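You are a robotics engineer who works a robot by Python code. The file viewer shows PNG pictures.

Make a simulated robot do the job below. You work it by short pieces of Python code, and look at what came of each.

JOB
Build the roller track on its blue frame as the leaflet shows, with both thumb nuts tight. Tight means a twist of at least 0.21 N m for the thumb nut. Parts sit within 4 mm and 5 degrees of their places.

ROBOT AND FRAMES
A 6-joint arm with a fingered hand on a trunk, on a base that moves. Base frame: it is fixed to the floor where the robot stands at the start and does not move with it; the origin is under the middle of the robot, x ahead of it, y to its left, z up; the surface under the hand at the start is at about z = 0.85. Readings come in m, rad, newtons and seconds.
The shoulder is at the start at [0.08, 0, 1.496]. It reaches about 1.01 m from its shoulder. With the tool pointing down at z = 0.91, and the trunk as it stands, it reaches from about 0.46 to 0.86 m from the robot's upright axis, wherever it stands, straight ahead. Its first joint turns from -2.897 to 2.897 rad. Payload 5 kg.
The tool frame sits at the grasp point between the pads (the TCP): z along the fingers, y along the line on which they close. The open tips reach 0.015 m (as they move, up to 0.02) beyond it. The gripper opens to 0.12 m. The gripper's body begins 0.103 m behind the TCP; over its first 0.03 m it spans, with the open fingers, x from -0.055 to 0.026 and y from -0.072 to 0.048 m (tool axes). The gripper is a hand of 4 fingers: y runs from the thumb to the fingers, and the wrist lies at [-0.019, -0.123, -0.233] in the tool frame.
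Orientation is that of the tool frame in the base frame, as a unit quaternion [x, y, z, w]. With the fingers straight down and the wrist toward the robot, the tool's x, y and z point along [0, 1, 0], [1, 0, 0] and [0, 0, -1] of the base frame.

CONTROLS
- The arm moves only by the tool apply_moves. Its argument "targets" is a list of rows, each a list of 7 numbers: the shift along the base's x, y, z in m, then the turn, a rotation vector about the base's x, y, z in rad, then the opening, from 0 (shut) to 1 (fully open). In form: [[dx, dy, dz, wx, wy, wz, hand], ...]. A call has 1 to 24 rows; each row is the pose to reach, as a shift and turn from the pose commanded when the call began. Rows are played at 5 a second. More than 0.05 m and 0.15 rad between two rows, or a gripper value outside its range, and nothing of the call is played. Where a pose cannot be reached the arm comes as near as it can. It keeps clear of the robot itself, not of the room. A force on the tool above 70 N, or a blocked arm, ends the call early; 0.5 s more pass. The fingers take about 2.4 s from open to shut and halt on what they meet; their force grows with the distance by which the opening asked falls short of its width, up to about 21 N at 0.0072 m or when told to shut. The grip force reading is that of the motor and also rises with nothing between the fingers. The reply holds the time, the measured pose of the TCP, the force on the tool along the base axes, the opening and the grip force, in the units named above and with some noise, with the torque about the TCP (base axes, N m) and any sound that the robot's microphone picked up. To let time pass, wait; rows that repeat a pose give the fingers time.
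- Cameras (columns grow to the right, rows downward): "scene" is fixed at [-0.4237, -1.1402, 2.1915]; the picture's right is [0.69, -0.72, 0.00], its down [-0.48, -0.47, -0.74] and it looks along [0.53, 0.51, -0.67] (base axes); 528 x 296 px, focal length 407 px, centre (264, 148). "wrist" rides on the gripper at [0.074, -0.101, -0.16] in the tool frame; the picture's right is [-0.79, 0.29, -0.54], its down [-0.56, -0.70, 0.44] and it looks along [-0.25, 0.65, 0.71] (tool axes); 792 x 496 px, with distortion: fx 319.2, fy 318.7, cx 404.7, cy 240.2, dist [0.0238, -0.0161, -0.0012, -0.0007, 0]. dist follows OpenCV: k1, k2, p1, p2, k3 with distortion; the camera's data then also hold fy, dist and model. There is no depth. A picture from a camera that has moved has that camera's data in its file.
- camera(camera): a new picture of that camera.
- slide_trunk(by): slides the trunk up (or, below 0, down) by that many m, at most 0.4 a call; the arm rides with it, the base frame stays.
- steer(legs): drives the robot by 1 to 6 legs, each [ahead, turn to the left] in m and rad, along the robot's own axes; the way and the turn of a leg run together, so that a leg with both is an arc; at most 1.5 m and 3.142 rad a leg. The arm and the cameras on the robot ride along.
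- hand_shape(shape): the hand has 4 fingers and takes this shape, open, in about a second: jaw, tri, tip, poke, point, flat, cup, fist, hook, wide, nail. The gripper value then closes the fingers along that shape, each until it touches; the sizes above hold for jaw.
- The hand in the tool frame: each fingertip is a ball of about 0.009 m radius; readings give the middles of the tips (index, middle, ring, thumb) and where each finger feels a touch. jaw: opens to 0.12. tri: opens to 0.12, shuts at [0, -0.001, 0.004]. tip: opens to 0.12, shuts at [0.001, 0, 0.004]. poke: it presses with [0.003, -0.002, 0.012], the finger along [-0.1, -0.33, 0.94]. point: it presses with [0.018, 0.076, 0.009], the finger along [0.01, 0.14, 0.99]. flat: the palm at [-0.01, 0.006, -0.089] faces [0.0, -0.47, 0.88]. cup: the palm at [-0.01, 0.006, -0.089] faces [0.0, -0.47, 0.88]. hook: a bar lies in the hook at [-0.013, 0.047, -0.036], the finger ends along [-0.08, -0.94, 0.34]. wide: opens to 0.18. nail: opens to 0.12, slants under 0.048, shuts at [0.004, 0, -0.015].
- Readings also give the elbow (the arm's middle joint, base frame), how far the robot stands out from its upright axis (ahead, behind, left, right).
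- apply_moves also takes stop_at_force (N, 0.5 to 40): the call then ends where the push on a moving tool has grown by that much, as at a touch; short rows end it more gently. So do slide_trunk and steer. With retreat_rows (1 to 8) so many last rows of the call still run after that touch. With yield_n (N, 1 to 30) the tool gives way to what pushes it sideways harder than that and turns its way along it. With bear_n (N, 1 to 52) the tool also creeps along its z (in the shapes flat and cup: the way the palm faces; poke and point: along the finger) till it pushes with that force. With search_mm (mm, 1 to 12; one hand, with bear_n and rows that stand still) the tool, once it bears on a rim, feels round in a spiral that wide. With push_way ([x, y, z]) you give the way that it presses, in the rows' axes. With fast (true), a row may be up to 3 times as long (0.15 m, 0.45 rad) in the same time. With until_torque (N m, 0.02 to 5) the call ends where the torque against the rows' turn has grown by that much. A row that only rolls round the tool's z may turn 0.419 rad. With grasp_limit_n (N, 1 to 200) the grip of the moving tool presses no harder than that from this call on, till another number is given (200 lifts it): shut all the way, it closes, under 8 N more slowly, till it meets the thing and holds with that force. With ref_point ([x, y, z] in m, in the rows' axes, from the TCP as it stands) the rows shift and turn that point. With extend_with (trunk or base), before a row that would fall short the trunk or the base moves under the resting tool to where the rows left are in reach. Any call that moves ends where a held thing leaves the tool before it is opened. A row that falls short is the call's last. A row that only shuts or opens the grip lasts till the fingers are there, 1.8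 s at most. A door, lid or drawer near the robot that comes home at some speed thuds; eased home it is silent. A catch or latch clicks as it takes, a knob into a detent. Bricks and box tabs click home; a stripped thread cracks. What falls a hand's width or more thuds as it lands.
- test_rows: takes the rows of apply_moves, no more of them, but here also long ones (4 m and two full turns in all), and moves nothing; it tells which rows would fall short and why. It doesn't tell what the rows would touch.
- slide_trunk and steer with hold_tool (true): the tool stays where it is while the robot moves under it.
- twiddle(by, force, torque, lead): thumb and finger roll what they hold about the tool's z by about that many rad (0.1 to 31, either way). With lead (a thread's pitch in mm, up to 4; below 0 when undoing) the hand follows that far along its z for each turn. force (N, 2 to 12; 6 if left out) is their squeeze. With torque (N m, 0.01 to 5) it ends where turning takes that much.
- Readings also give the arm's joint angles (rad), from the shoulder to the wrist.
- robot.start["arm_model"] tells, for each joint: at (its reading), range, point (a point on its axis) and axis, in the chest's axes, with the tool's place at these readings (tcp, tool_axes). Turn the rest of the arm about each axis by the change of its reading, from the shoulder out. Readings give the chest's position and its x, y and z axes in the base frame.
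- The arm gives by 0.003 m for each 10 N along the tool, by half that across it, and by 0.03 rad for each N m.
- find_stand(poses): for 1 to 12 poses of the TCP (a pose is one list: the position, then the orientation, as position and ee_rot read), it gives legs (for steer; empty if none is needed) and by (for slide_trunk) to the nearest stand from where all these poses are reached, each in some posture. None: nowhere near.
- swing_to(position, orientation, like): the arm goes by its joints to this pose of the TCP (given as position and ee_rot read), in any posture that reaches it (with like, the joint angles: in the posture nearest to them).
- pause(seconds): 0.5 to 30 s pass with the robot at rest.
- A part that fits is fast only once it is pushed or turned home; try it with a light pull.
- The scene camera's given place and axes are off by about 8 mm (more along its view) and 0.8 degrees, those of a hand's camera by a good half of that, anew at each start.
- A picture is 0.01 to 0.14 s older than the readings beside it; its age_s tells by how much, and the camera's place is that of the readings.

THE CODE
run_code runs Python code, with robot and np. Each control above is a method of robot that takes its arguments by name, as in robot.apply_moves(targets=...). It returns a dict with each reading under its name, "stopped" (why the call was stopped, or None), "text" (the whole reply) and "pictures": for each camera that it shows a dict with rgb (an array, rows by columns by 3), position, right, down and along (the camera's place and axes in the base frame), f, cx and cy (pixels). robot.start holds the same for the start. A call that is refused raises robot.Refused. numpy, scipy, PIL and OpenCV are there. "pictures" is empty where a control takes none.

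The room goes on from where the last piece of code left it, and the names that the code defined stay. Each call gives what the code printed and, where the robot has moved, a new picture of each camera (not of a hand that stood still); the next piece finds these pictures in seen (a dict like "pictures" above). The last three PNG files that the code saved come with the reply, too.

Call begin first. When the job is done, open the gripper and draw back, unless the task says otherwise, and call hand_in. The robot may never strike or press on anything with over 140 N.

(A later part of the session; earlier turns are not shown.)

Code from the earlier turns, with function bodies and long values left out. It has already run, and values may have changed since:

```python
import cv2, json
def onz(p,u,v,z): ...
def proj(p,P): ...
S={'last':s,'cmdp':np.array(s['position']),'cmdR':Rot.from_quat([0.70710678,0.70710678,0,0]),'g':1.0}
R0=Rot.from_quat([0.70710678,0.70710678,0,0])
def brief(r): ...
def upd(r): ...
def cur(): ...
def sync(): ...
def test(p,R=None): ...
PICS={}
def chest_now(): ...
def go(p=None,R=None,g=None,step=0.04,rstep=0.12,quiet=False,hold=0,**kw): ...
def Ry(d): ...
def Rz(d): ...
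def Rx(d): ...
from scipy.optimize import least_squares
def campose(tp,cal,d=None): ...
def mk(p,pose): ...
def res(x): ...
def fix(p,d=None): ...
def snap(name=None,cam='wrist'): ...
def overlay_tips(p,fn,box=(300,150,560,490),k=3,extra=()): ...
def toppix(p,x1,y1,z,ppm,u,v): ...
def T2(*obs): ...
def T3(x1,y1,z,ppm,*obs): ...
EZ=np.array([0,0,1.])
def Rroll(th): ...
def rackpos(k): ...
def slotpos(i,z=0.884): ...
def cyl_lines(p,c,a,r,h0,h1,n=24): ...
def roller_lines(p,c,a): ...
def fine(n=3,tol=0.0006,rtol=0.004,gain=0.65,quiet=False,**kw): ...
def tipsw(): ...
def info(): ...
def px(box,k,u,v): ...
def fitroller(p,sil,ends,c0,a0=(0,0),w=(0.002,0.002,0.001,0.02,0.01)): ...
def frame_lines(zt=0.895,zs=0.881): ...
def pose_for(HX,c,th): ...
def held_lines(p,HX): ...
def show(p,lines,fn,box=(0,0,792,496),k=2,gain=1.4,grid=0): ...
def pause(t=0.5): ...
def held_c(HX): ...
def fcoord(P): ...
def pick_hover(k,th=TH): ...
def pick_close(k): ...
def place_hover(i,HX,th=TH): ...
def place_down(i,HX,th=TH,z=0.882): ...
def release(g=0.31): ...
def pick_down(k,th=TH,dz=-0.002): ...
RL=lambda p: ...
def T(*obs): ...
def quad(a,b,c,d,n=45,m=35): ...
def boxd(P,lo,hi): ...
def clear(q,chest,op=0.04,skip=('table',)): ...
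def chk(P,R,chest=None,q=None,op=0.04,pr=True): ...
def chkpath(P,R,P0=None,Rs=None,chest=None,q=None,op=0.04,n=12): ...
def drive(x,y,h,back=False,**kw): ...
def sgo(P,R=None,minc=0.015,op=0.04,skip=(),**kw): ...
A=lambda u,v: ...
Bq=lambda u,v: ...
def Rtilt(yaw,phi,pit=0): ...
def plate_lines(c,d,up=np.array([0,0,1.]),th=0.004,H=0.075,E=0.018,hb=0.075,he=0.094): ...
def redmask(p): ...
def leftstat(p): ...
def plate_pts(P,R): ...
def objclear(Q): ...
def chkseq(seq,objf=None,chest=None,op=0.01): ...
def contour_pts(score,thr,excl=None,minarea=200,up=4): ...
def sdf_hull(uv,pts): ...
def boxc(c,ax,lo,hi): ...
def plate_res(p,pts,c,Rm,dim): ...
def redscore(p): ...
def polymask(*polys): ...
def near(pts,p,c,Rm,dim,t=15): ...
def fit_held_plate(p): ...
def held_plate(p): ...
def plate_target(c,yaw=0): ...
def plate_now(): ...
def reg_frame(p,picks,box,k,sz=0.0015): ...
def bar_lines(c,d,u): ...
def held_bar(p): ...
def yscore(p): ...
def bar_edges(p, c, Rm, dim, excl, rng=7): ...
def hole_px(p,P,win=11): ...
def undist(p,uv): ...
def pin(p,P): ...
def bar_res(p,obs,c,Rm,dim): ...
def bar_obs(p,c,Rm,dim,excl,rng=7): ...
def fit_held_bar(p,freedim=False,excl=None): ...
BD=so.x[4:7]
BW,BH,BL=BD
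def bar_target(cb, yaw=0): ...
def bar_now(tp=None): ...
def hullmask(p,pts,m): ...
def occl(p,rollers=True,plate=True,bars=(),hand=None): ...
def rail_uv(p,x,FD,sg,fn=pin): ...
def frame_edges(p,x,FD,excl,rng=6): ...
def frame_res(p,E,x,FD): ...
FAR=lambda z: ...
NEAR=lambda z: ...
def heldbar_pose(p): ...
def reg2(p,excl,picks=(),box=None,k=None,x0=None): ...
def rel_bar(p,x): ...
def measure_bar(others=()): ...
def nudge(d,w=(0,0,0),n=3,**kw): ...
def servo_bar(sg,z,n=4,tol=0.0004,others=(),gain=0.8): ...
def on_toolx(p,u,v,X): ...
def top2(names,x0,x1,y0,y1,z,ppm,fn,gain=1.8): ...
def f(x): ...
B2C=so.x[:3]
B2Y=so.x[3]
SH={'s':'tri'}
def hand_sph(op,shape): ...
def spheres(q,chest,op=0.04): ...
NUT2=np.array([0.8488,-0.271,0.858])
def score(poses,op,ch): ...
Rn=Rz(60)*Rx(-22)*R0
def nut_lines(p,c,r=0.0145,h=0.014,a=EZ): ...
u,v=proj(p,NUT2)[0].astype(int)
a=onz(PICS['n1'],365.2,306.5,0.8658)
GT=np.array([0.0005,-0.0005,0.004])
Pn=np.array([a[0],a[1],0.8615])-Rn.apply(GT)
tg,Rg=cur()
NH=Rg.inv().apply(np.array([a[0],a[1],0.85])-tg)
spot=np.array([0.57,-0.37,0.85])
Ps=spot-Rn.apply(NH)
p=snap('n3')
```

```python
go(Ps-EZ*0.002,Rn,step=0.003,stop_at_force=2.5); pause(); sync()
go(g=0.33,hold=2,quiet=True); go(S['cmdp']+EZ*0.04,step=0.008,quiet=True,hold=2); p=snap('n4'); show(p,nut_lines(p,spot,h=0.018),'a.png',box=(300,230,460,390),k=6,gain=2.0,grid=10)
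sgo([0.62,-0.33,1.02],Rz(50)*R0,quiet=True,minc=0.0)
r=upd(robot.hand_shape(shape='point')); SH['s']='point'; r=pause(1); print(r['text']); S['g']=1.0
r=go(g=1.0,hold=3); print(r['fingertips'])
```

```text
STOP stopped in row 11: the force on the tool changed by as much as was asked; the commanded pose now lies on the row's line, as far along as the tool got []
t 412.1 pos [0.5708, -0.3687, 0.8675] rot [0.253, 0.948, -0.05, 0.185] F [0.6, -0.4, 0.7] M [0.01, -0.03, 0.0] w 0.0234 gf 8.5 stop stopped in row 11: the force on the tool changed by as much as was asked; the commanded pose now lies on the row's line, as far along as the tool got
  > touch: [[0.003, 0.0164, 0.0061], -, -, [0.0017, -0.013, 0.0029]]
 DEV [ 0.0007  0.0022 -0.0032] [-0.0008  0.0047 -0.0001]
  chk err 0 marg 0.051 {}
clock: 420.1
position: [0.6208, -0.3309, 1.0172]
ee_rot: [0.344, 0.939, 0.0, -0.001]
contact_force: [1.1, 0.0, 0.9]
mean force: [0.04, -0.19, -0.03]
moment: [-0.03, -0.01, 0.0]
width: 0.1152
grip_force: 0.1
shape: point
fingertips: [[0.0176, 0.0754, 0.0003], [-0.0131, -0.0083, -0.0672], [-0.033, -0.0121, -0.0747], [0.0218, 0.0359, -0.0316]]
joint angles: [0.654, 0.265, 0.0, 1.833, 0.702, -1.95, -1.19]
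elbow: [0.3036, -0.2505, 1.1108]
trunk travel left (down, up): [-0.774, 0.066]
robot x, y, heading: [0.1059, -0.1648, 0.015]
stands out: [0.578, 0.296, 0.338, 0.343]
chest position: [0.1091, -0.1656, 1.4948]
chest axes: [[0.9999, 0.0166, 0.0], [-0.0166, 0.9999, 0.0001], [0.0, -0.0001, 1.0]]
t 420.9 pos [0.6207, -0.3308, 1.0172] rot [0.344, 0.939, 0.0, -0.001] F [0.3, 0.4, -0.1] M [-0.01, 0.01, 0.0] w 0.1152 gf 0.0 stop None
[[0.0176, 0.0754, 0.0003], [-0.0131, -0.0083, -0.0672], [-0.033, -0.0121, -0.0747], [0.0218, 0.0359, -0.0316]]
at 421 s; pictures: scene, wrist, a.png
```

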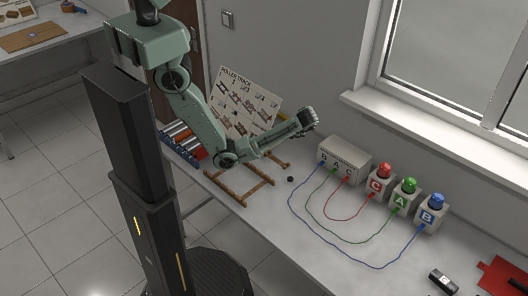

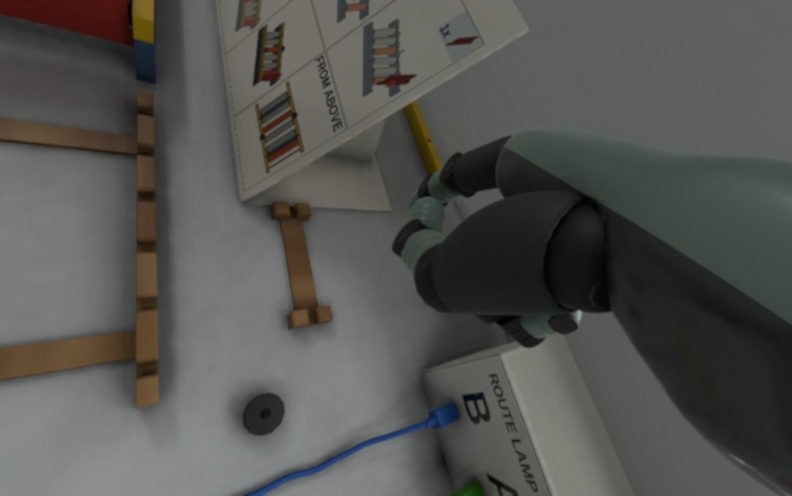

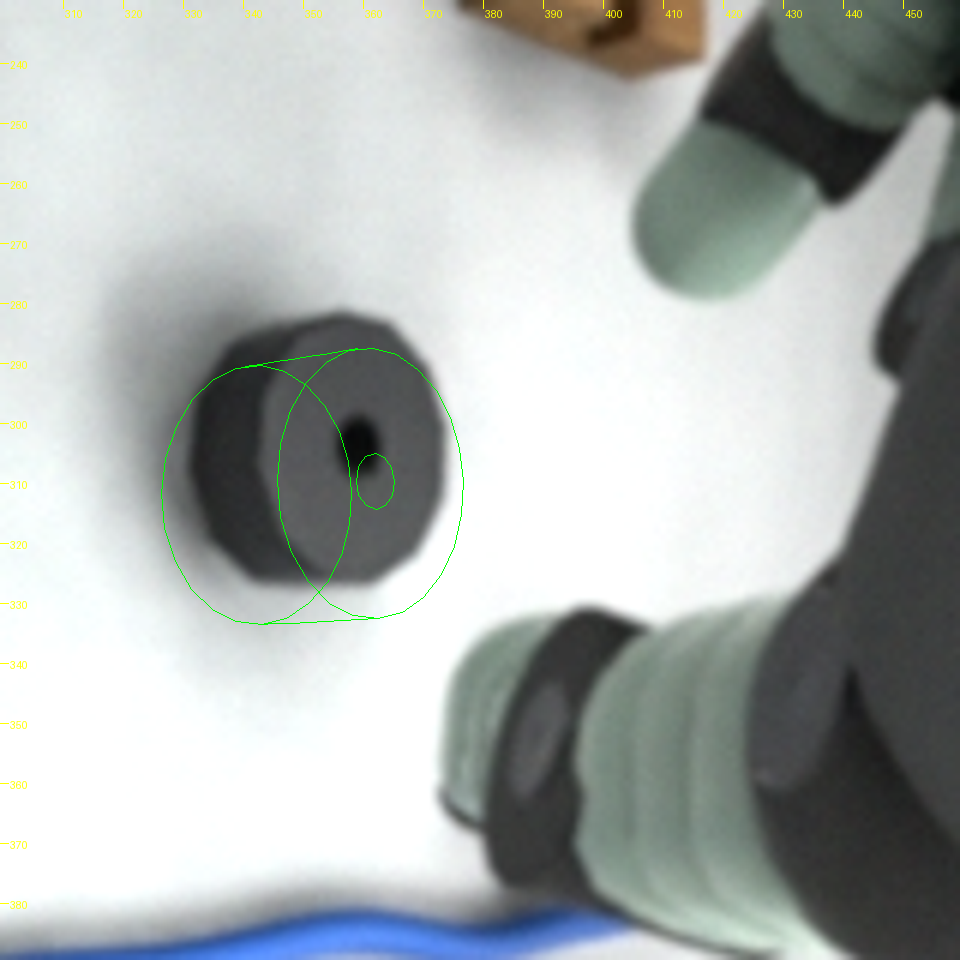

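```python
_hs=hand_sph
def hand_sph(op,shape):
    C,Rr,N=_hs(op,shape)
    if shape=='point':
        keep=[i for i,n in enumerate(N) if n!='thumb']; C=list(C[keep]);Rr=[Rr[i] for i in keep];N=[N[i] for i in keep]
        for a,b,r in (((0,-0.045,-0.11),(0.012,-0.012,-0.058),0.02),((0.012,-0.012,-0.058),(0.022,0.018,-0.036),0.012),((0.022,0.018,-0.036),(0.022,0.036,-0.032),0.01)):
            for t in np.linspace(0,1,4): C.append(np.array(a)*(1-t)+np.array(b)*t);Rr.append(r);N.append('thumb')
        C=np.array(C)
    return C,Rr,N
TIP=np.array([0.0176,0.0754,0.0003])
Ra=Rx(0)*Ry(-25)*Rz(58)*R0; Rb_=Rx(-8)*Ry(-20)*Rz(48)*R0
Ta=np.array([0.8784,-0.097,0.882]); Tb=np.array([0.843,-0.225,0.882])
C,Rr,N=hand_sph(0,'point'); W=Ta+Ra.apply(C-TIP)
for nm in ('thumb','curl','fing'): 
    i=[j for j,n in enumerate(N) if n==nm]; print(nm,(W[i,2]-np.array(Rr)[i]).min())
tp_=lambda T_,R:(np.array(T_)-R.apply(TIP),R)
seq=[tp_([0.76,-0.24,1.0],Rb_),tp_([0.845,-0.19,0.94],Ra),tp_(Ta+EZ*0.025,Ra),tp_(Ta,Ra),tp_(Tb,Rb_)]
chkseq(seq)
```

```text
thumb 0.8884670757282671
curl 0.9065624038263307
fing 0.9009983560348649
path to [ 0.725 -0.309  0.997] q [ 0.53  0.21  0.    1.77  0.69 -1.48 -1.38] err 0 marg 0.049 {'leaf': (0.073, 'fing')}
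path to [ 0.822 -0.263  0.93 ] q [ 0.43  0.4   0.    1.24  0.86 -1.24 -1.68] err 0 marg 0.529 {'leaf': (0.075, 'palm'), 'wall': (0.055, 'curl'), 'sill': (0.07, 'palm'), 'box': (0.06, 'palm0')}
path to [ 0.856 -0.17   0.897] q [ 0.24  0.41  0.    1.12  0.84 -1.03 -1.63] err 0.0001 marg 0.77 {'leaf': (0.024, 'cam'), 'wall': (0.022, 'curl'), 'sill': (0.07, 'palm'), 'box': (0.06, 'palm0'), 'table': (0.063, 'thumb'), 'brace': (0.077, 'thumb')}
path to [ 0.856 -0.17   0.872] q [ 0.24  0.43  0.    1.02  0.88 -0.97 -1.71] err 0.0001 marg 0.979 {'leaf': (0.024, 'cam'), 'wall': (0.022, 'curl'), 'box': (0.072, 'wrist'), 'table': (0.038, 'thumb'), 'brace': (0.074, 'thumb')}
path to [ 0.808 -0.294  0.879] q [ 0.43  0.36  0.    1.21  0.72 -1.1  -1.58] err 0.0001 marg 0.911 {'leaf': (0.03, 'cam'), 'wall': (0.022, 'curl'), 'box': (0.025, 'palm0'), 'table': (0.038, 'thumb'), 'brace': (0.074, 'thumb')}
at 421 s; pictures: none, as the robot has not moved
```

```python
sgo(*seq[0],quiet=True); sgo(*seq[1],step=0.025,quiet=True); sgo(*seq[2],step=0.015,quiet=True,hold=2,stop_at_force=4); fine(2)
p=snap('d0'); t,Rt=p['tp']
show(p,bar_lines(B2C,Rz(B2Y).apply([0,1,0]),EZ)+[t+Rt.apply(TIP),Ta-EZ*0.009],'a.png',box=(250,0,550,330),k=4,gain=2.2)
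print(tipsw())
```

```text
chk err 0 marg 0.086 {}
 DEV [ 0.0014 -0.0021 -0.002 ] [ 0.0028  0.0063 -0.0019]
  chk err 0 marg 0.549 {}
 DEV [ 0.0031 -0.0002 -0.0003] [0.0003 0.0063 0.0006]
  chk err 0.0001 marg 0.787 {'leaf': (0.024, 'cam'), 'wall': (0.022, 'curl')}
fine [ 0.8551 -0.1704  0.8956] err [-0.0005 -0.0001 -0.0011] [-0.0031 -0.0016  0.0057]
[[ 0.8775 -0.097   0.9057]
 [ 0.8328 -0.1843  0.9593]
 [ 0.8431 -0.198   0.9725]
 [ 0.8421 -0.1283  0.9238]]
at 430 s; pictures: scene, wrist, a.png
```

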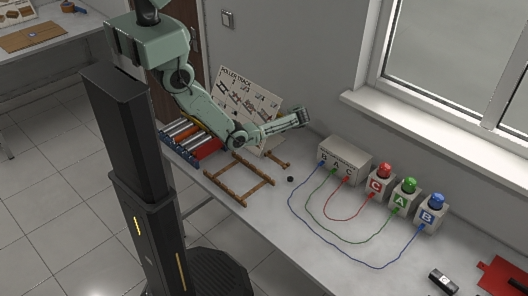

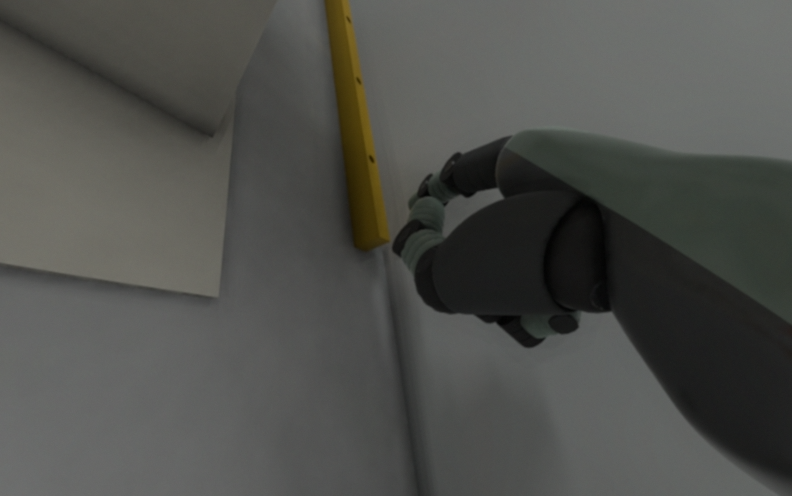

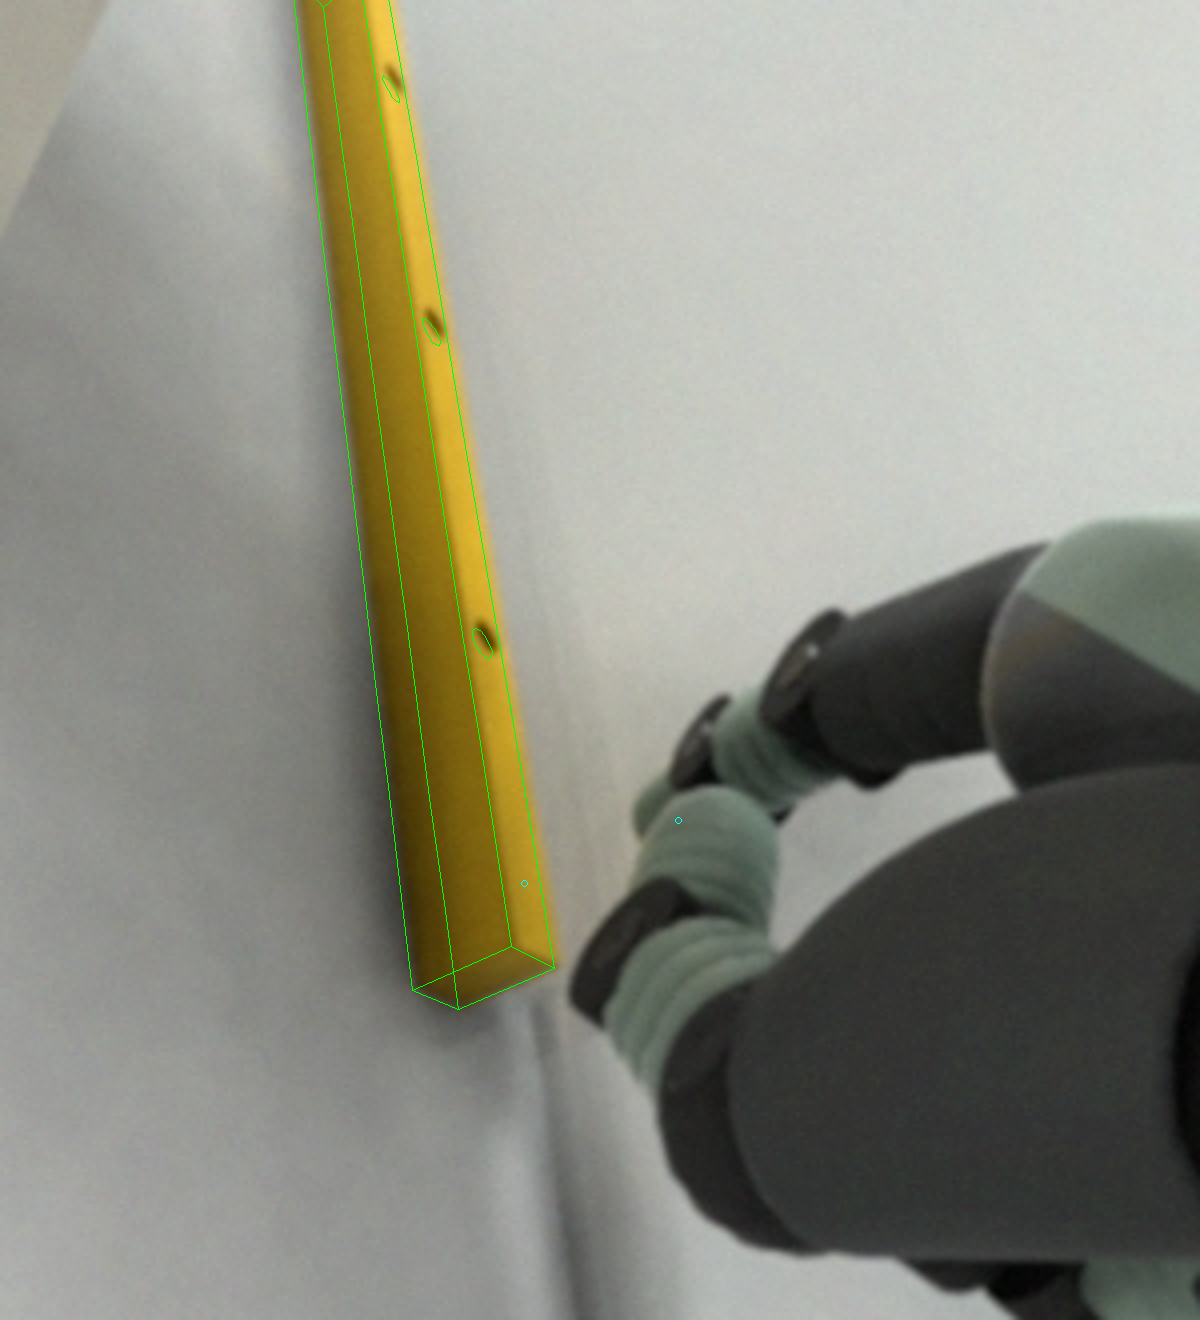

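```python
Ta=np.array([0.881,-0.095,0.882])
go(*tp_(Ta-EZ*0.004,Ra),step=0.003,stop_at_force=2.5); r=pause(); sync(); info(); print(tipsw()[0])
def drag(d,w=(0,0,0),step=0.004,N=4):
    n=int(np.ceil(np.linalg.norm(d)/step)); t,Rt=cur(); rp=Rt.apply(TIP)
    rows=[[0,0,0,0,0,0,1.0]]*2+[[*map(float,np.array(d)*i/n),*map(float,np.array(w)*i/n),1.0] for i in range(1,n+1)]
    r=upd(robot.apply_moves(targets=rows,bear_n=N,push_way=[0,0,-1],ref_point=[float(v) for v in rp])); sync(); brief(r); print([l for l in r['text'].split('\n') if 'touch' in l],'tip',tipsw()[0])
drag([-0.003,-0.025,0])
p=snap('d1'); t,Rt=p['tp']
show(p,bar_lines(B2C,Rz(B2Y).apply([0,1,0]),EZ)+[t+Rt.apply(TIP)],'a.png',box=(250,0,550,330),k=3,gain=2.2);
```

```text
STOP stopped in row 10: the force on the tool changed by as much as was asked; the commanded pose now lies on the row's line, as far along as the tool got []
t 432.9 pos [0.8578, -0.1681, 0.8694] rot [0.267, 0.938, 0.063, 0.211] F [-0.2, 0.3, 2.1] M [0.13, -0.03, 0.01] w 0.0 gf 0.0 stop stopped in row 10: the force on the tool changed by as much as was asked; the commanded pose now lies on the row's line, as far along as the tool got
  > touch: [[0.0201, 0.0746, 0.0071], -, -, -]
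clock: 433.4
position: [0.8577, -0.1681, 0.8694]
ee_rot: [0.267, 0.938, 0.063, 0.211]
contact_force: [-0.9, -0.6, 2.4]
mean force: [0.15, 0.01, 1.56]
moment: [0.16, -0.04, 0.02]
width: 0.0
grip_force: 0.0
shape: point
fingertips: [[0.0172, 0.075, 0.0007], [-0.0131, -0.0083, -0.0672], [-0.033, -0.0121, -0.0747], [0.0219, 0.0359, -0.0311]]
touch: [[0.0199, 0.0737, 0.0071], -, -, -]
[ 0.8804 -0.0953  0.8799]
t 435.7 pos [0.8528, -0.1944, 0.8687] rot [0.268, 0.938, 0.068, 0.211] F [1.4, 0.7, 5.4] M [0.33, -0.11, 0.04] w 0.1153 gf 0.0 stop None
['touch: [[0.0193, 0.075, 0.0058], -, -, -]'] tip [ 0.8754 -0.1217  0.8799]
at 436 s; pictures: scene, wrist, a.png
```

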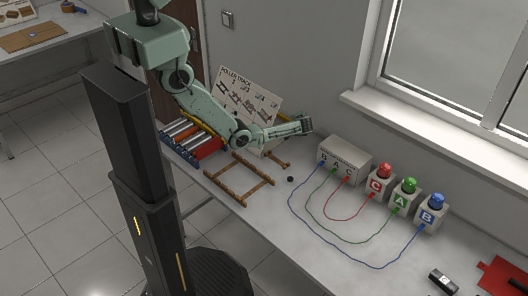

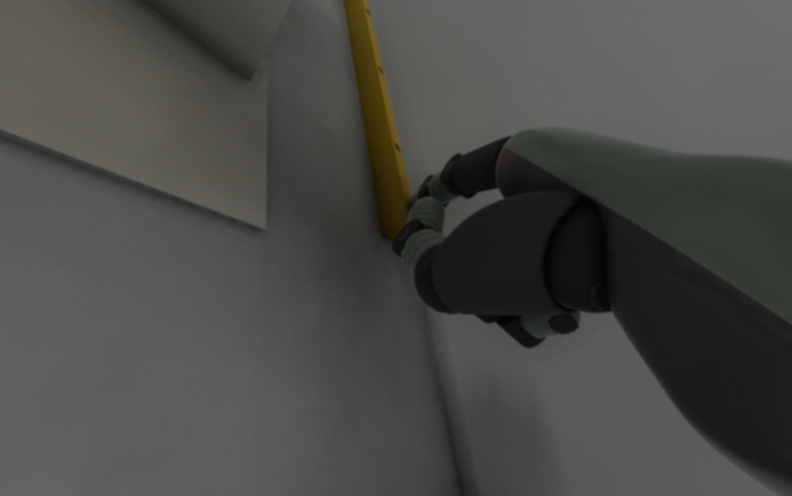

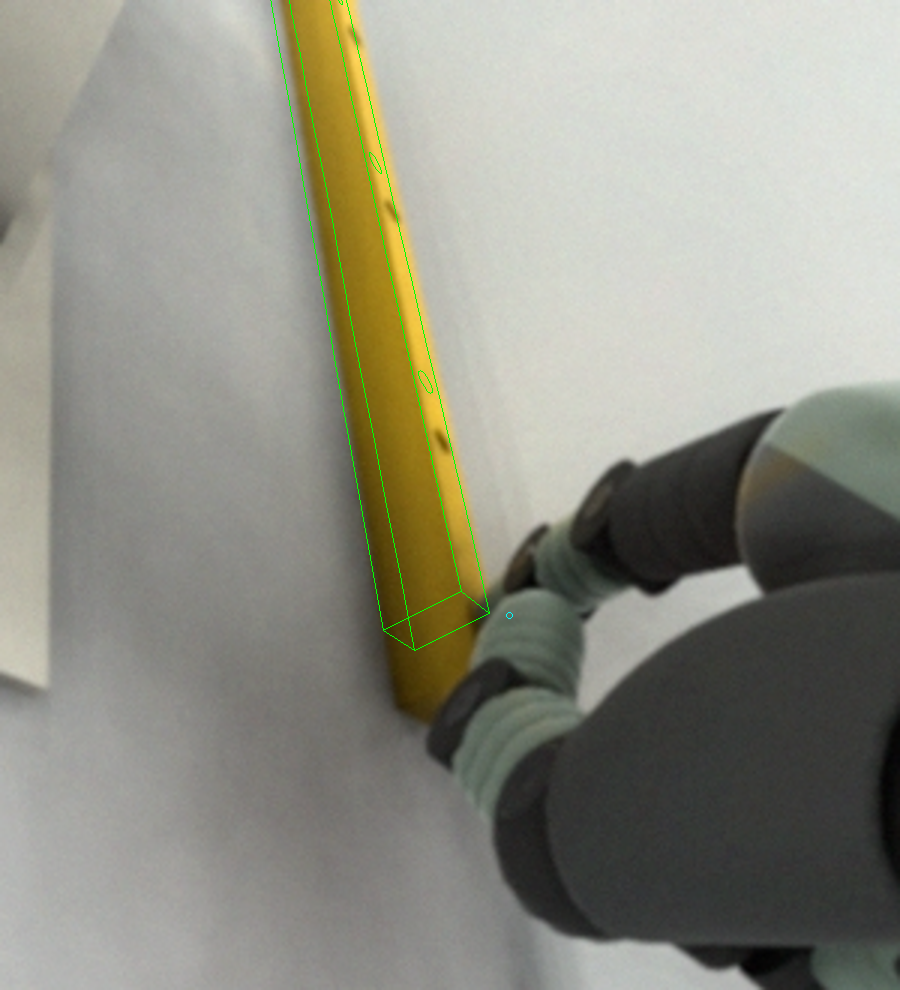

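```python
HM_point=cv2.dilate(polymask([(392,245),(408,218),(408,200),(430,170),(455,150),(505,135),(530,122),(792,150),(792,496),(700,470),(600,318),(540,350),(430,312),(412,280)]),np.ones((7,7),'u1'))
def fit_table_bar(p,c,yaw,excl,free=False,rng=9):
    c=np.array(c,float); roll=0
    for it in range(3):
        Rm=(Rz(yaw)*Ry(roll)).as_matrix(); e,hs=bar_obs(p,c,Rm,BD,excl,rng if it==0 else 5)
        hs=[(h,uv) for h,uv in hs if not excl[int(uv[1]),int(uv[0])]]
        def f(x): return np.r_[bar_res(p,(e,hs),c+x[:3],(Rz(yaw+x[3])*Ry(roll+x[4])).as_matrix(),BD),(c[2]+x[2]-0.873)/0.0007,(roll+x[4])/(5 if free else 0.2),x[:2]/0.02]
        so=least_squares(f,np.zeros(5),x_scale=[1e-3]*3+[.3,.3],loss='soft_l1'); c=c+so.x[:3]; yaw+=so.x[3]; roll+=so.x[4]
    d=Rz(yaw).apply([0,1,0]); print('bar c',c,'yaw',round(yaw,2),'roll',round(roll,1),'n',len(e),len(hs),'rms',round(np.std(so.fun),2),'ends',c-d*BL,c+d*BL); return c,yaw
def track(c,yaw,dT):
    d=Rz(yaw).apply([0,1,0]); h=c-d*0.153+dT; tl=c+d*0.09; d2=(tl-h); d2[2]=0; d2/=np.linalg.norm(d2); return h+d2*0.153,np.degrees(np.arctan2(-d2[0],d2[1]))
c2,y2=fit_table_bar(p,*track(B2C,B2Y,np.array([-0.002,-0.022,0])),HM_point,True)
print('tip across',(tipsw()[0]-c2)@Rz(y2).apply([1,0,0]),'along',(tipsw()[0]-c2)@Rz(y2).apply([0,1,0]))
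t0=tipsw()[0]; wv=(Rb_*Ra.inv()).as_rotvec()
drag([-0.010,-0.05,0],wv*0.35); p=snap('d2')
c2,y2=fit_table_bar(p,*track(c2,y2,(tipsw()[0]-t0)*[1,1,0]),HM_point,True)
print('tip across',(tipsw()[0]-c2)@Rz(y2).apply([1,0,0]),'along',(tipsw()[0]-c2)@Rz(y2).apply([0,1,0]))
show(p,bar_lines(c2,Rz(y2).apply([0,1,0]),EZ),'a.png',box=(250,0,550,330),k=3,gain=2.2);
```

```text
bar c [0.8798 0.0349 0.8738] yaw -1.44 roll -1.6 n 70 3 rms 0.36 ends [ 0.8755 -0.1364  0.8738] [0.8841 0.2062 0.8738]
tip across -0.00047598188837757305 along -0.1566538936543837
t 439.1 pos [0.839, -0.2415, 0.8722] rot [0.292, 0.933, 0.044, 0.204] F [-0.4, 1.5, 5.3] M [0.36, -0.16, 0.03] w 0.0 gf 0.1 stop None
['touch: [[0.021, 0.0757, 0.0072], -, -, -]'] tip [ 0.8647 -0.1697  0.8814]
bar c [ 0.8798 -0.015   0.8731] yaw -6.27 roll -4.3 n 73 2 rms 0.34 ends [ 0.8611 -0.1854  0.8731] [0.8985 0.1553 0.8731]
tip across 0.0018807351740349552 along -0.1553573465755449
at 439 s; pictures: scene, wrist, a.png
```

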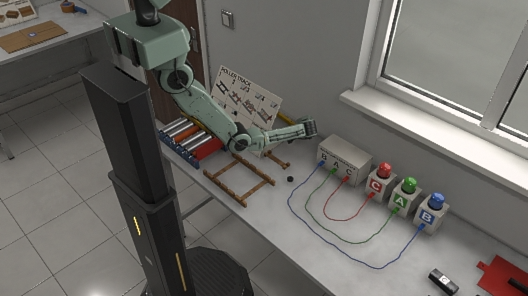

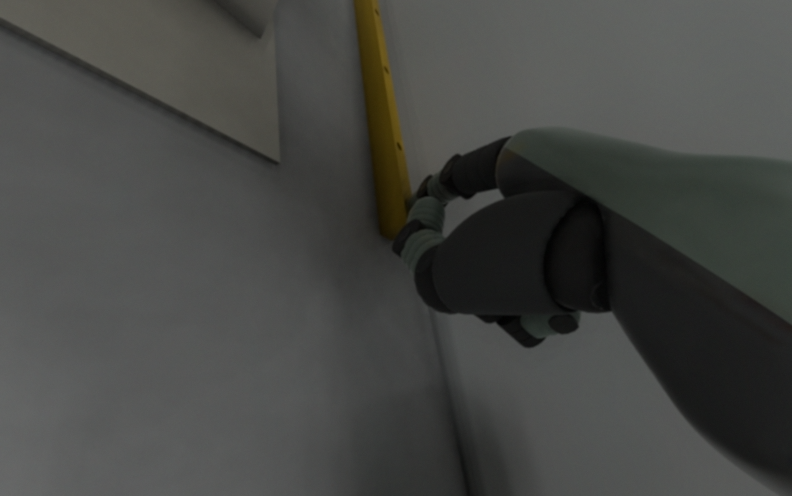

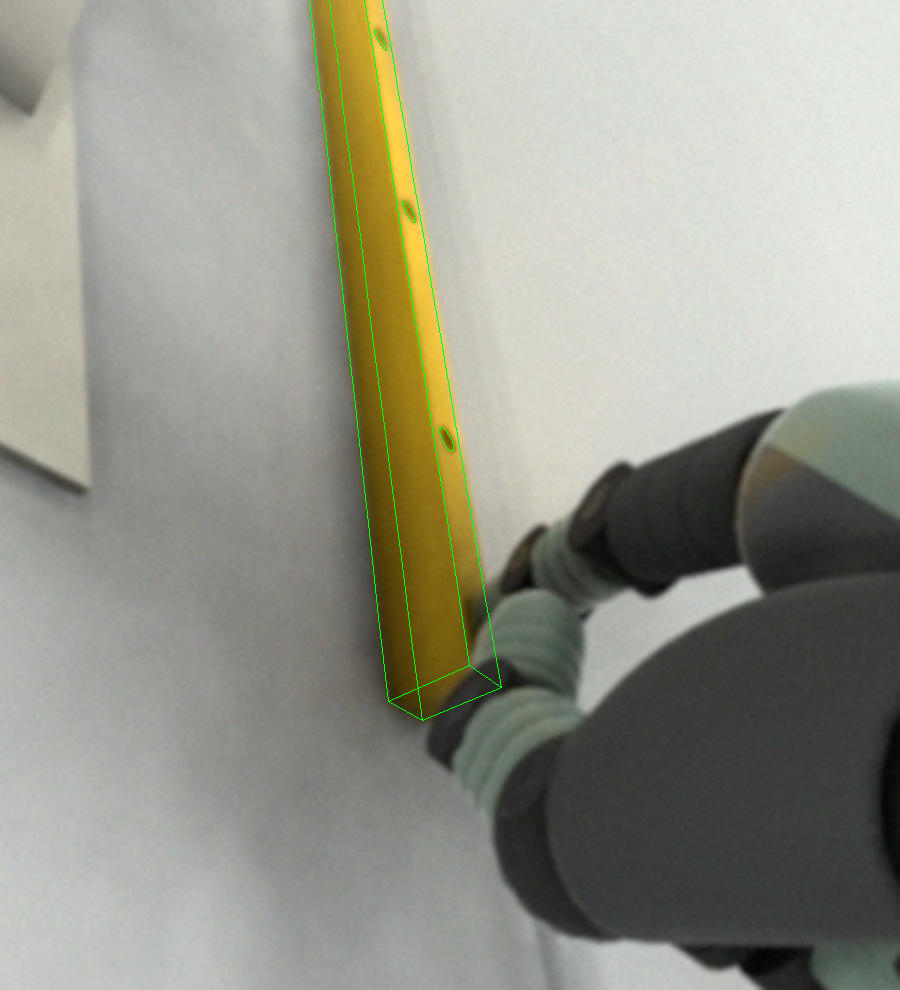

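```python
for dy in (0.05,0.07,0.09): chk(S['cmdp']+[-0.2*dy,-dy,0],S['cmdR'])
t0=tipsw()[0]
drag([-0.011,-0.055,0]); p=snap('d3')
c2,y2=fit_table_bar(p,*track(c2,y2,(tipsw()[0]-t0)*[1,1,0]),HM_point,True)
print('tip across',(tipsw()[0]-c2)@Rz(y2).apply([1,0,0]),'along',(tipsw()[0]-c2)@Rz(y2).apply([0,1,0]))
show(p,bar_lines(c2,Rz(y2).apply([0,1,0]),EZ),'a.png',box=(250,0,550,330),k=3,gain=2.2);
```

```text
[ 0.829 -0.292  0.872] q [ 0.45  0.45  0.    0.99  0.9  -1.1  -1.81] err 0.0 marg 0.91 {'wall': (0.047, 'curl'), 'box': (0.004, 'palm0'), 'table': (0.039, 'thumb')}
[ 0.825 -0.312  0.872] q [ 0.49  0.47  0.    0.96  0.91 -1.12 -1.85] err 0.0 marg 0.889 {'wall': (0.051, 'curl'), 'box': (-0.009, 'palm0'), 'table': (0.039, 'thumb')}
[ 0.821 -0.332  0.872] q [ 0.52  0.49  0.    0.93  0.92 -1.14 -1.88] err 0.0 marg 0.87 {'wall': (0.055, 'curl'), 'box': (-0.021, 'palm0'), 'table': (0.039, 'thumb')}
t 442.9 pos [0.8282, -0.2957, 0.8713] rot [0.296, 0.932, 0.046, 0.203] F [0.6, 0.7, 3.4] M [0.33, -0.12, -0.01] w 0.0 gf 0.0 stop None
['touch: [[0.0191, 0.0753, 0.0069], -, -, -]'] tip [ 0.8554 -0.2243  0.8808]
bar c [ 0.8744 -0.0702  0.8741] yaw -8.35 roll -4.2 n 71 3 rms 0.49 ends [ 0.8495 -0.2397  0.8741] [0.8992 0.0993 0.8741]
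tip across 0.0036131219359049954 along -0.15529028131968092
at 443 s; pictures: scene, wrist, a.png
```

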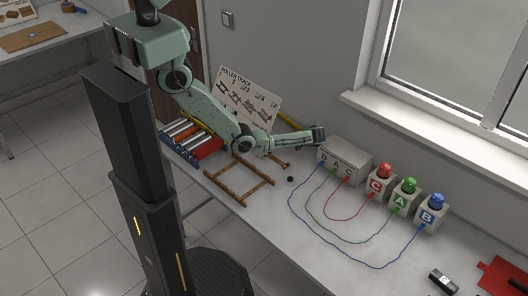

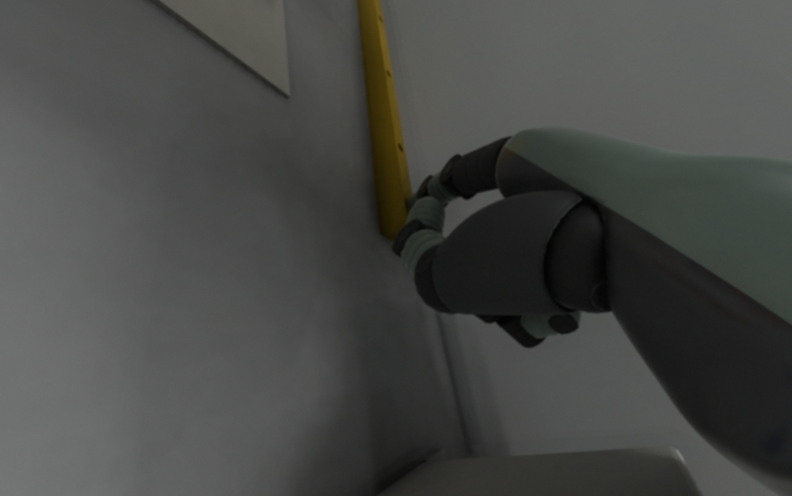

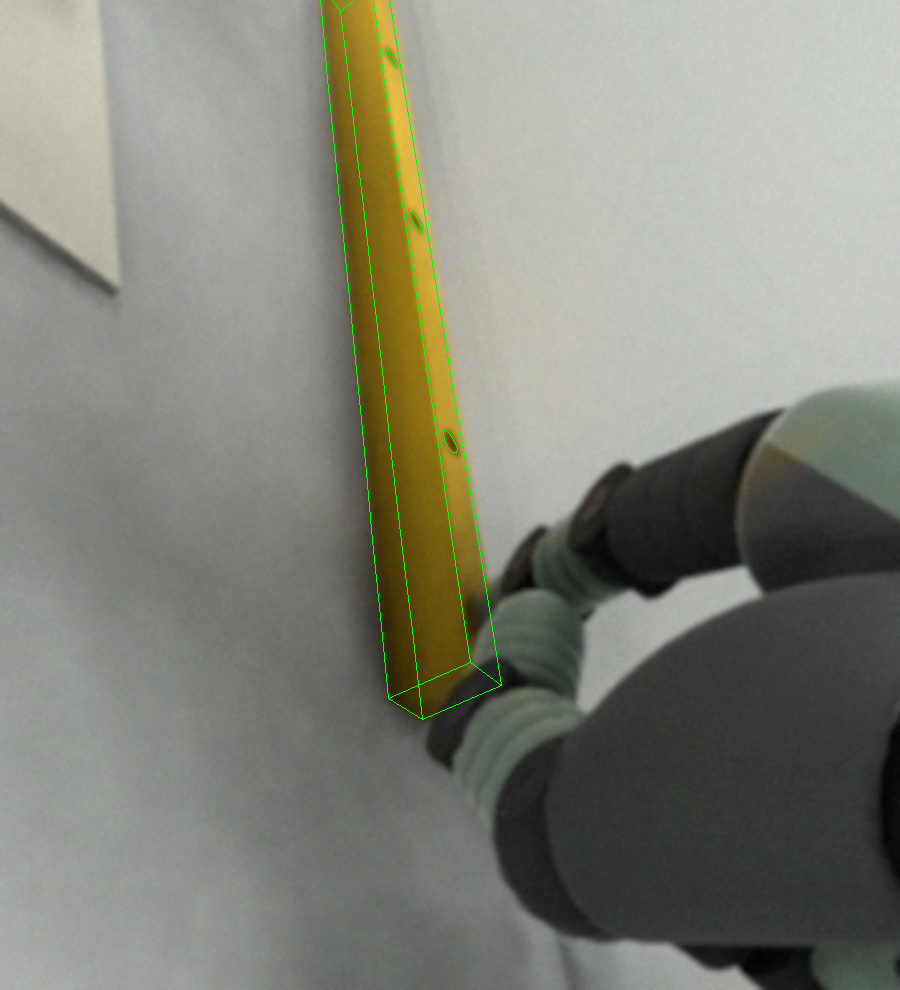

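```python
go(S['cmdp']+[0,0.004,0.015],step=0.005,quiet=True); go(S['cmdp']+[0.0,0.03,0.015],step=0.01,quiet=True,hold=2); p=snap('d4')
c2,y2=fit_table_bar(p,c2,y2,HM_point,True)
d2=Rz(y2).apply([0,1,0]); Ta=c2-d2*0.025+Rz(y2).apply([0.0015,0,0]); Ta[2]=0.881; Tb=Ta+[-0.048,-0.112,0]; print(Ta,Tb)
ch=chest_now(); res_=[]
for yaw in (45,50,55,60,65):
    for phi in (-20,-15,-10,-5,0):
        for pit in (-15,-20,-25,-30):
            R=Rx(phi)*Ry(pit)*Rz(yaw)*R0
            res_.append((*score([tp_(Ta,R),tp_((Ta+Tb)/2,R),tp_(Tb,R)],0.04,ch),yaw,phi,pit))
for r_ in sorted(res_,key=lambda r:-r[0])[:6]: print(r_)
```

```text
DEV [ 0.0019 -0.0035  0.0001] [-0.0131  0.0045 -0.0022]
bar c [ 0.8744 -0.072   0.8747] yaw -8.43 roll -1.8 n 114 3 rms 0.39 ends [ 0.8493 -0.2415  0.8747] [0.8995 0.0974 0.8747]
[ 0.8722 -0.097   0.881 ] [ 0.8242 -0.209   0.881 ]
(0.024, ('wall', 'curl'), 0.837, 65, -10, -30)
(0.022, ('wall', 'curl'), 0.776, 60, -5, -20)
(0.021, ('box', 'palm0'), 0.827, 60, -5, -25)
(0.02, ('wall', 'curl'), 0.786, 65, -10, -25)
(0.02, ('wall', 'curl'), 0.782, 65, -5, -25)
(0.018, ('wall', 'curl'), 0.726, 60, -5, -15)
at 445 s; pictures: scene, wrist
```

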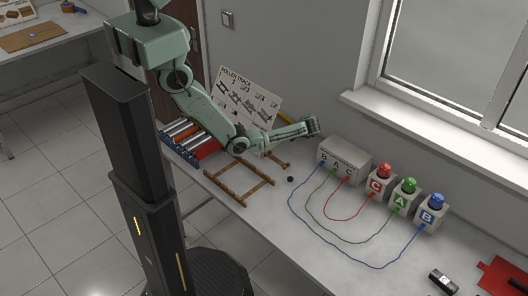

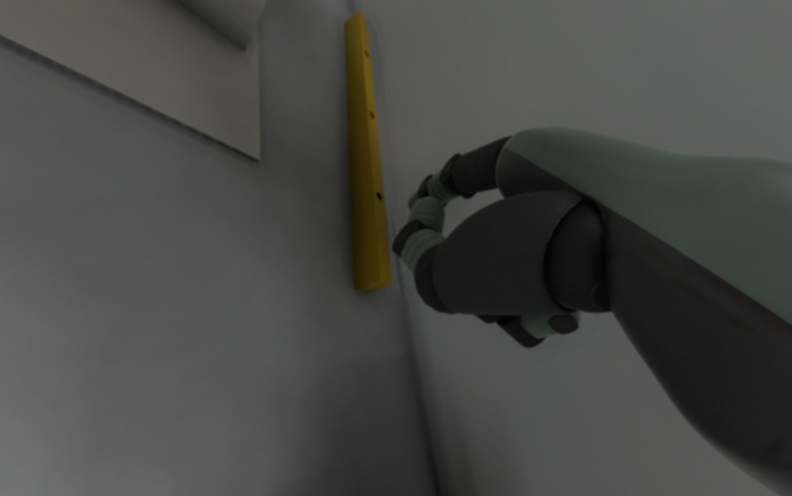

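```python
Rc=Rx(-7)*Ry(-25)*Rz(62)*R0
print(score([tp_(Ta,Rc),tp_(Tb,Rc)],0.04,ch))
sgo(*tp_(Ta+EZ*0.025,Rc),step=0.015,rstep=0.05,quiet=True,hold=2); fine(2)
go(*tp_(Ta-EZ*0.004,Rc),step=0.003,stop_at_force=2.5,quiet=True); r=pause(); sync(); t0=tipsw()[0]; print(t0,r['mean force'])
drag([-0.022,-0.055,0]); p=snap('d5')
c2,y2=fit_table_bar(p,c2+(tipsw()[0]-t0)*[1,1,0],y2,HM_point,True)
print('tip across',(tipsw()[0]-c2)@Rz(y2).apply([1,0,0]),'along',(tipsw()[0]-c2)@Rz(y2).apply([0,1,0]))
show(p,bar_lines(c2,Rz(y2).apply([0,1,0]),EZ),'a.png',box=(250,0,600,496),k=2.5,gain=2.2);
```

```text
(0.023, ('wall', 'curl'), 0.811)
  chk err 0.0001 marg 0.875 {'leaf': (0.019, 'cam'), 'wall': (0.023, 'curl')}
fine [ 0.855  -0.1727  0.9067] err [ 0.0009 -0.0004 -0.0004] [-0.012  -0.0012  0.0014]
STOP stopped in row 10: the force on the tool changed by as much as was asked; the commanded pose now lies on the row's line, as far along as the tool got []
  > touch: [[0.0234, 0.0783, 0.0064], -, -, -]
[ 0.8708 -0.0983  0.8823] [0.14, 0.21, 0.29]
t 455.6 pos [0.8315, -0.227, 0.8816] rot [0.224, 0.948, -0.001, 0.225] F [-0.6, 1.9, 3.5] M [0.38, -0.08, 0.03] w 0.115 gf 0.0 stop None
['touch: [[0.0205, 0.0778, 0.0075], -, -, -]'] tip [ 0.848  -0.1531  0.8813]
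bar c [ 0.8663 -0.0902  0.873 ] yaw -8.96 roll -2.0 n 112 2 rms 0.28 ends [ 0.8396 -0.2594  0.873 ] [0.893  0.0791 0.873 ]
tip across -0.00820177563903807 along -0.06497708735944456
at 456 s; pictures: scene, wrist, a.png
```

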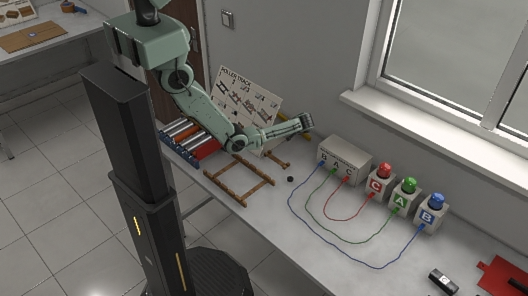

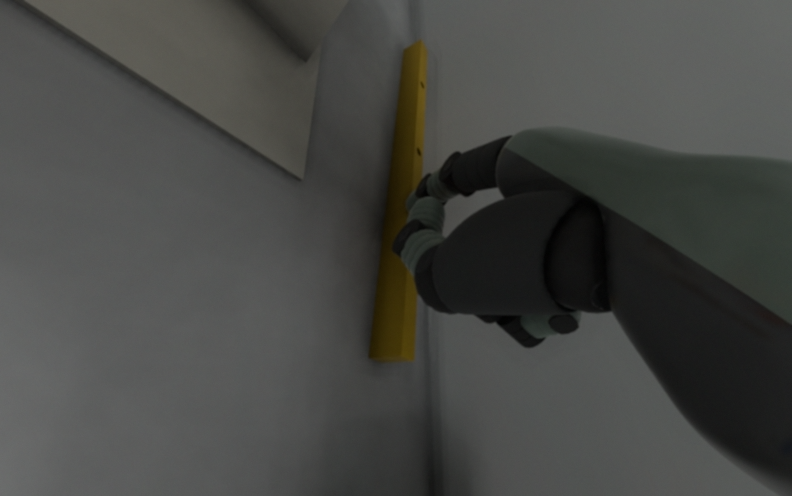

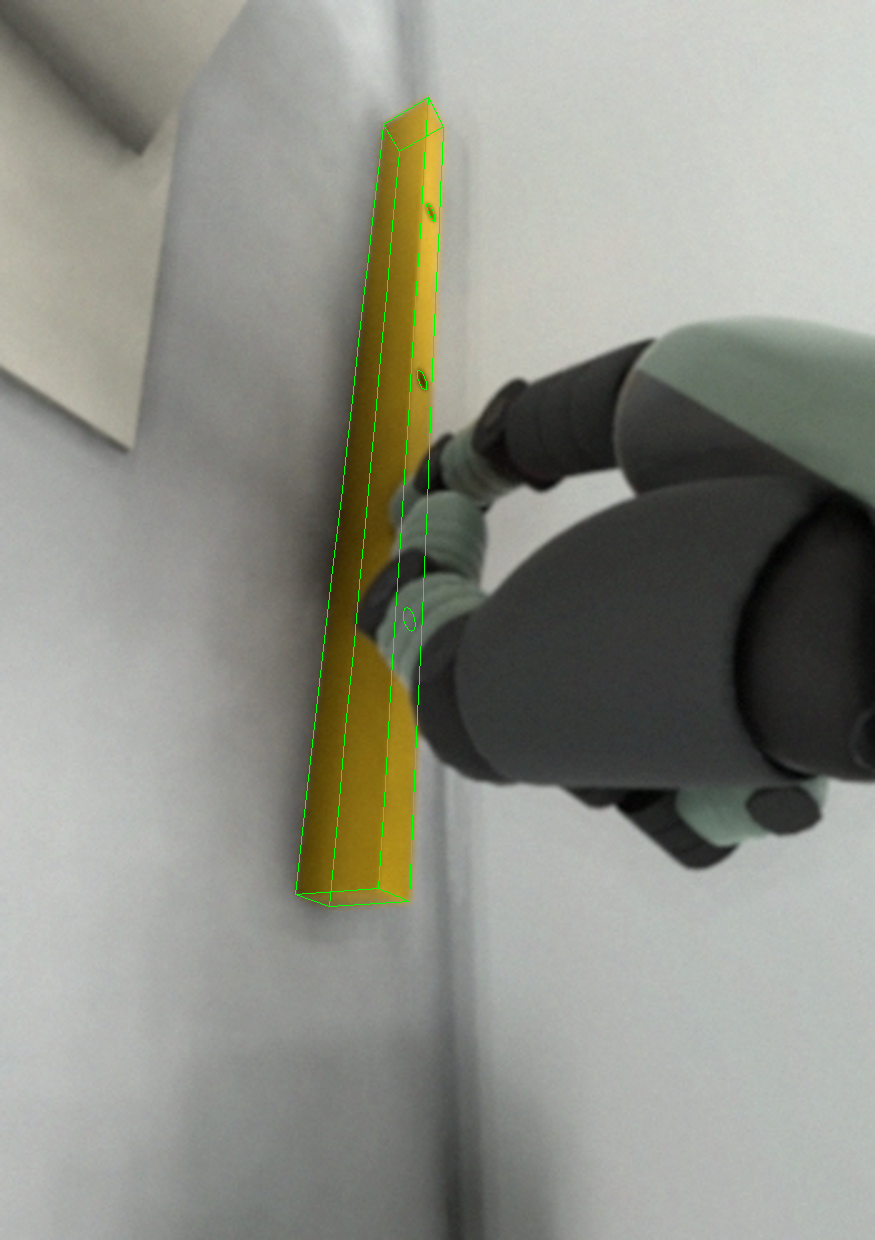

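```python
go(S['cmdp']+EZ*0.02,step=0.005,quiet=True,hold=1); p=snap(); c2,y2=fit_table_bar(p,c2,y2,HM_point,True)
d2=Rz(y2).apply([0,1,0]); Ta=c2-d2*0.014+Rz(y2).apply([0.002,0,0]); Ta[2]=0.881; print(Ta)
sgo(*tp_(Ta+EZ*0.018,Rc),step=0.012,rstep=0.05,quiet=True,hold=2); fine(2)
go(*tp_(Ta-EZ*0.004,Rc),step=0.003,stop_at_force=3,quiet=True); 
r=upd(robot.apply_moves(targets=[[0,0,0,0,0,0,1.0]]*8,bear_n=4,push_way=[0,0,-1])); sync(); brief(r); t0=tipsw()[0]; print(t0)
drag([-0.020,-0.05,0]); p=snap('d6')
c2,y2=fit_table_bar(p,c2+(tipsw()[0]-t0)*[1,1,0],y2,HM_point,True)
print('tip across',(tipsw()[0]-c2)@Rz(y2).apply([1,0,0]),'along',(tipsw()[0]-c2)@Rz(y2).apply([0,1,0]))
show(p,bar_lines(c2,Rz(y2).apply([0,1,0]),EZ),'a.png',box=(250,0,600,496),k=2,gain=2.2);
```

```text
bar c [ 0.8664 -0.0915  0.8743] yaw -8.76 roll -1.8 n 124 2 rms 0.35 ends [ 0.8403 -0.2608  0.8743] [0.8925 0.0779 0.8743]
[ 0.8662 -0.1056  0.881 ]
  chk err 0 marg 0.858 {'leaf': (0.027, 'cam'), 'wall': (0.029, 'curl')}
 DEV [-0.0001 -0.0002 -0.0031] [-0.0098  0.0064 -0.0006]
fine [ 0.8484 -0.1813  0.8994] err [ 0.0003 -0.0004 -0.0007] [-0.0046  0.0013 -0.0011]
STOP stopped in row 8: the force on the tool changed by as much as was asked; the commanded pose now lies on the row's line, as far along as the tool got []
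  > touch: [[0.0217, 0.0765, 0.0072], -, -, -]
t 464.1 pos [0.8483, -0.1813, 0.8816] rot [0.224, 0.949, -0.003, 0.224] F [-0.3, 0.4, 3.2] M [0.3, -0.09, -0.01] w 0.1154 gf 0.1 stop None
[ 0.8663 -0.1056  0.8825]
t 467.8 pos [0.827, -0.23, 0.8826] rot [0.224, 0.948, 0.0, 0.225] F [-0.5, 0.5, 4.7] M [0.42, -0.12, 0.02] w 0.1154 gf 0.1 stop None
['touch: [[0.0233, 0.0803, 0.007], -, -, -]'] tip [ 0.8448 -0.1559  0.8828]
bar c [ 0.8581 -0.1109  0.8744] yaw -8.93 roll -1.0 n 124 2 rms 0.4 ends [ 0.8315 -0.2802  0.8744] [0.8847 0.0583 0.8744]
tip across -0.006096301011370387 along -0.04642135533491264
at 468 s; pictures: scene, wrist, a.png
```

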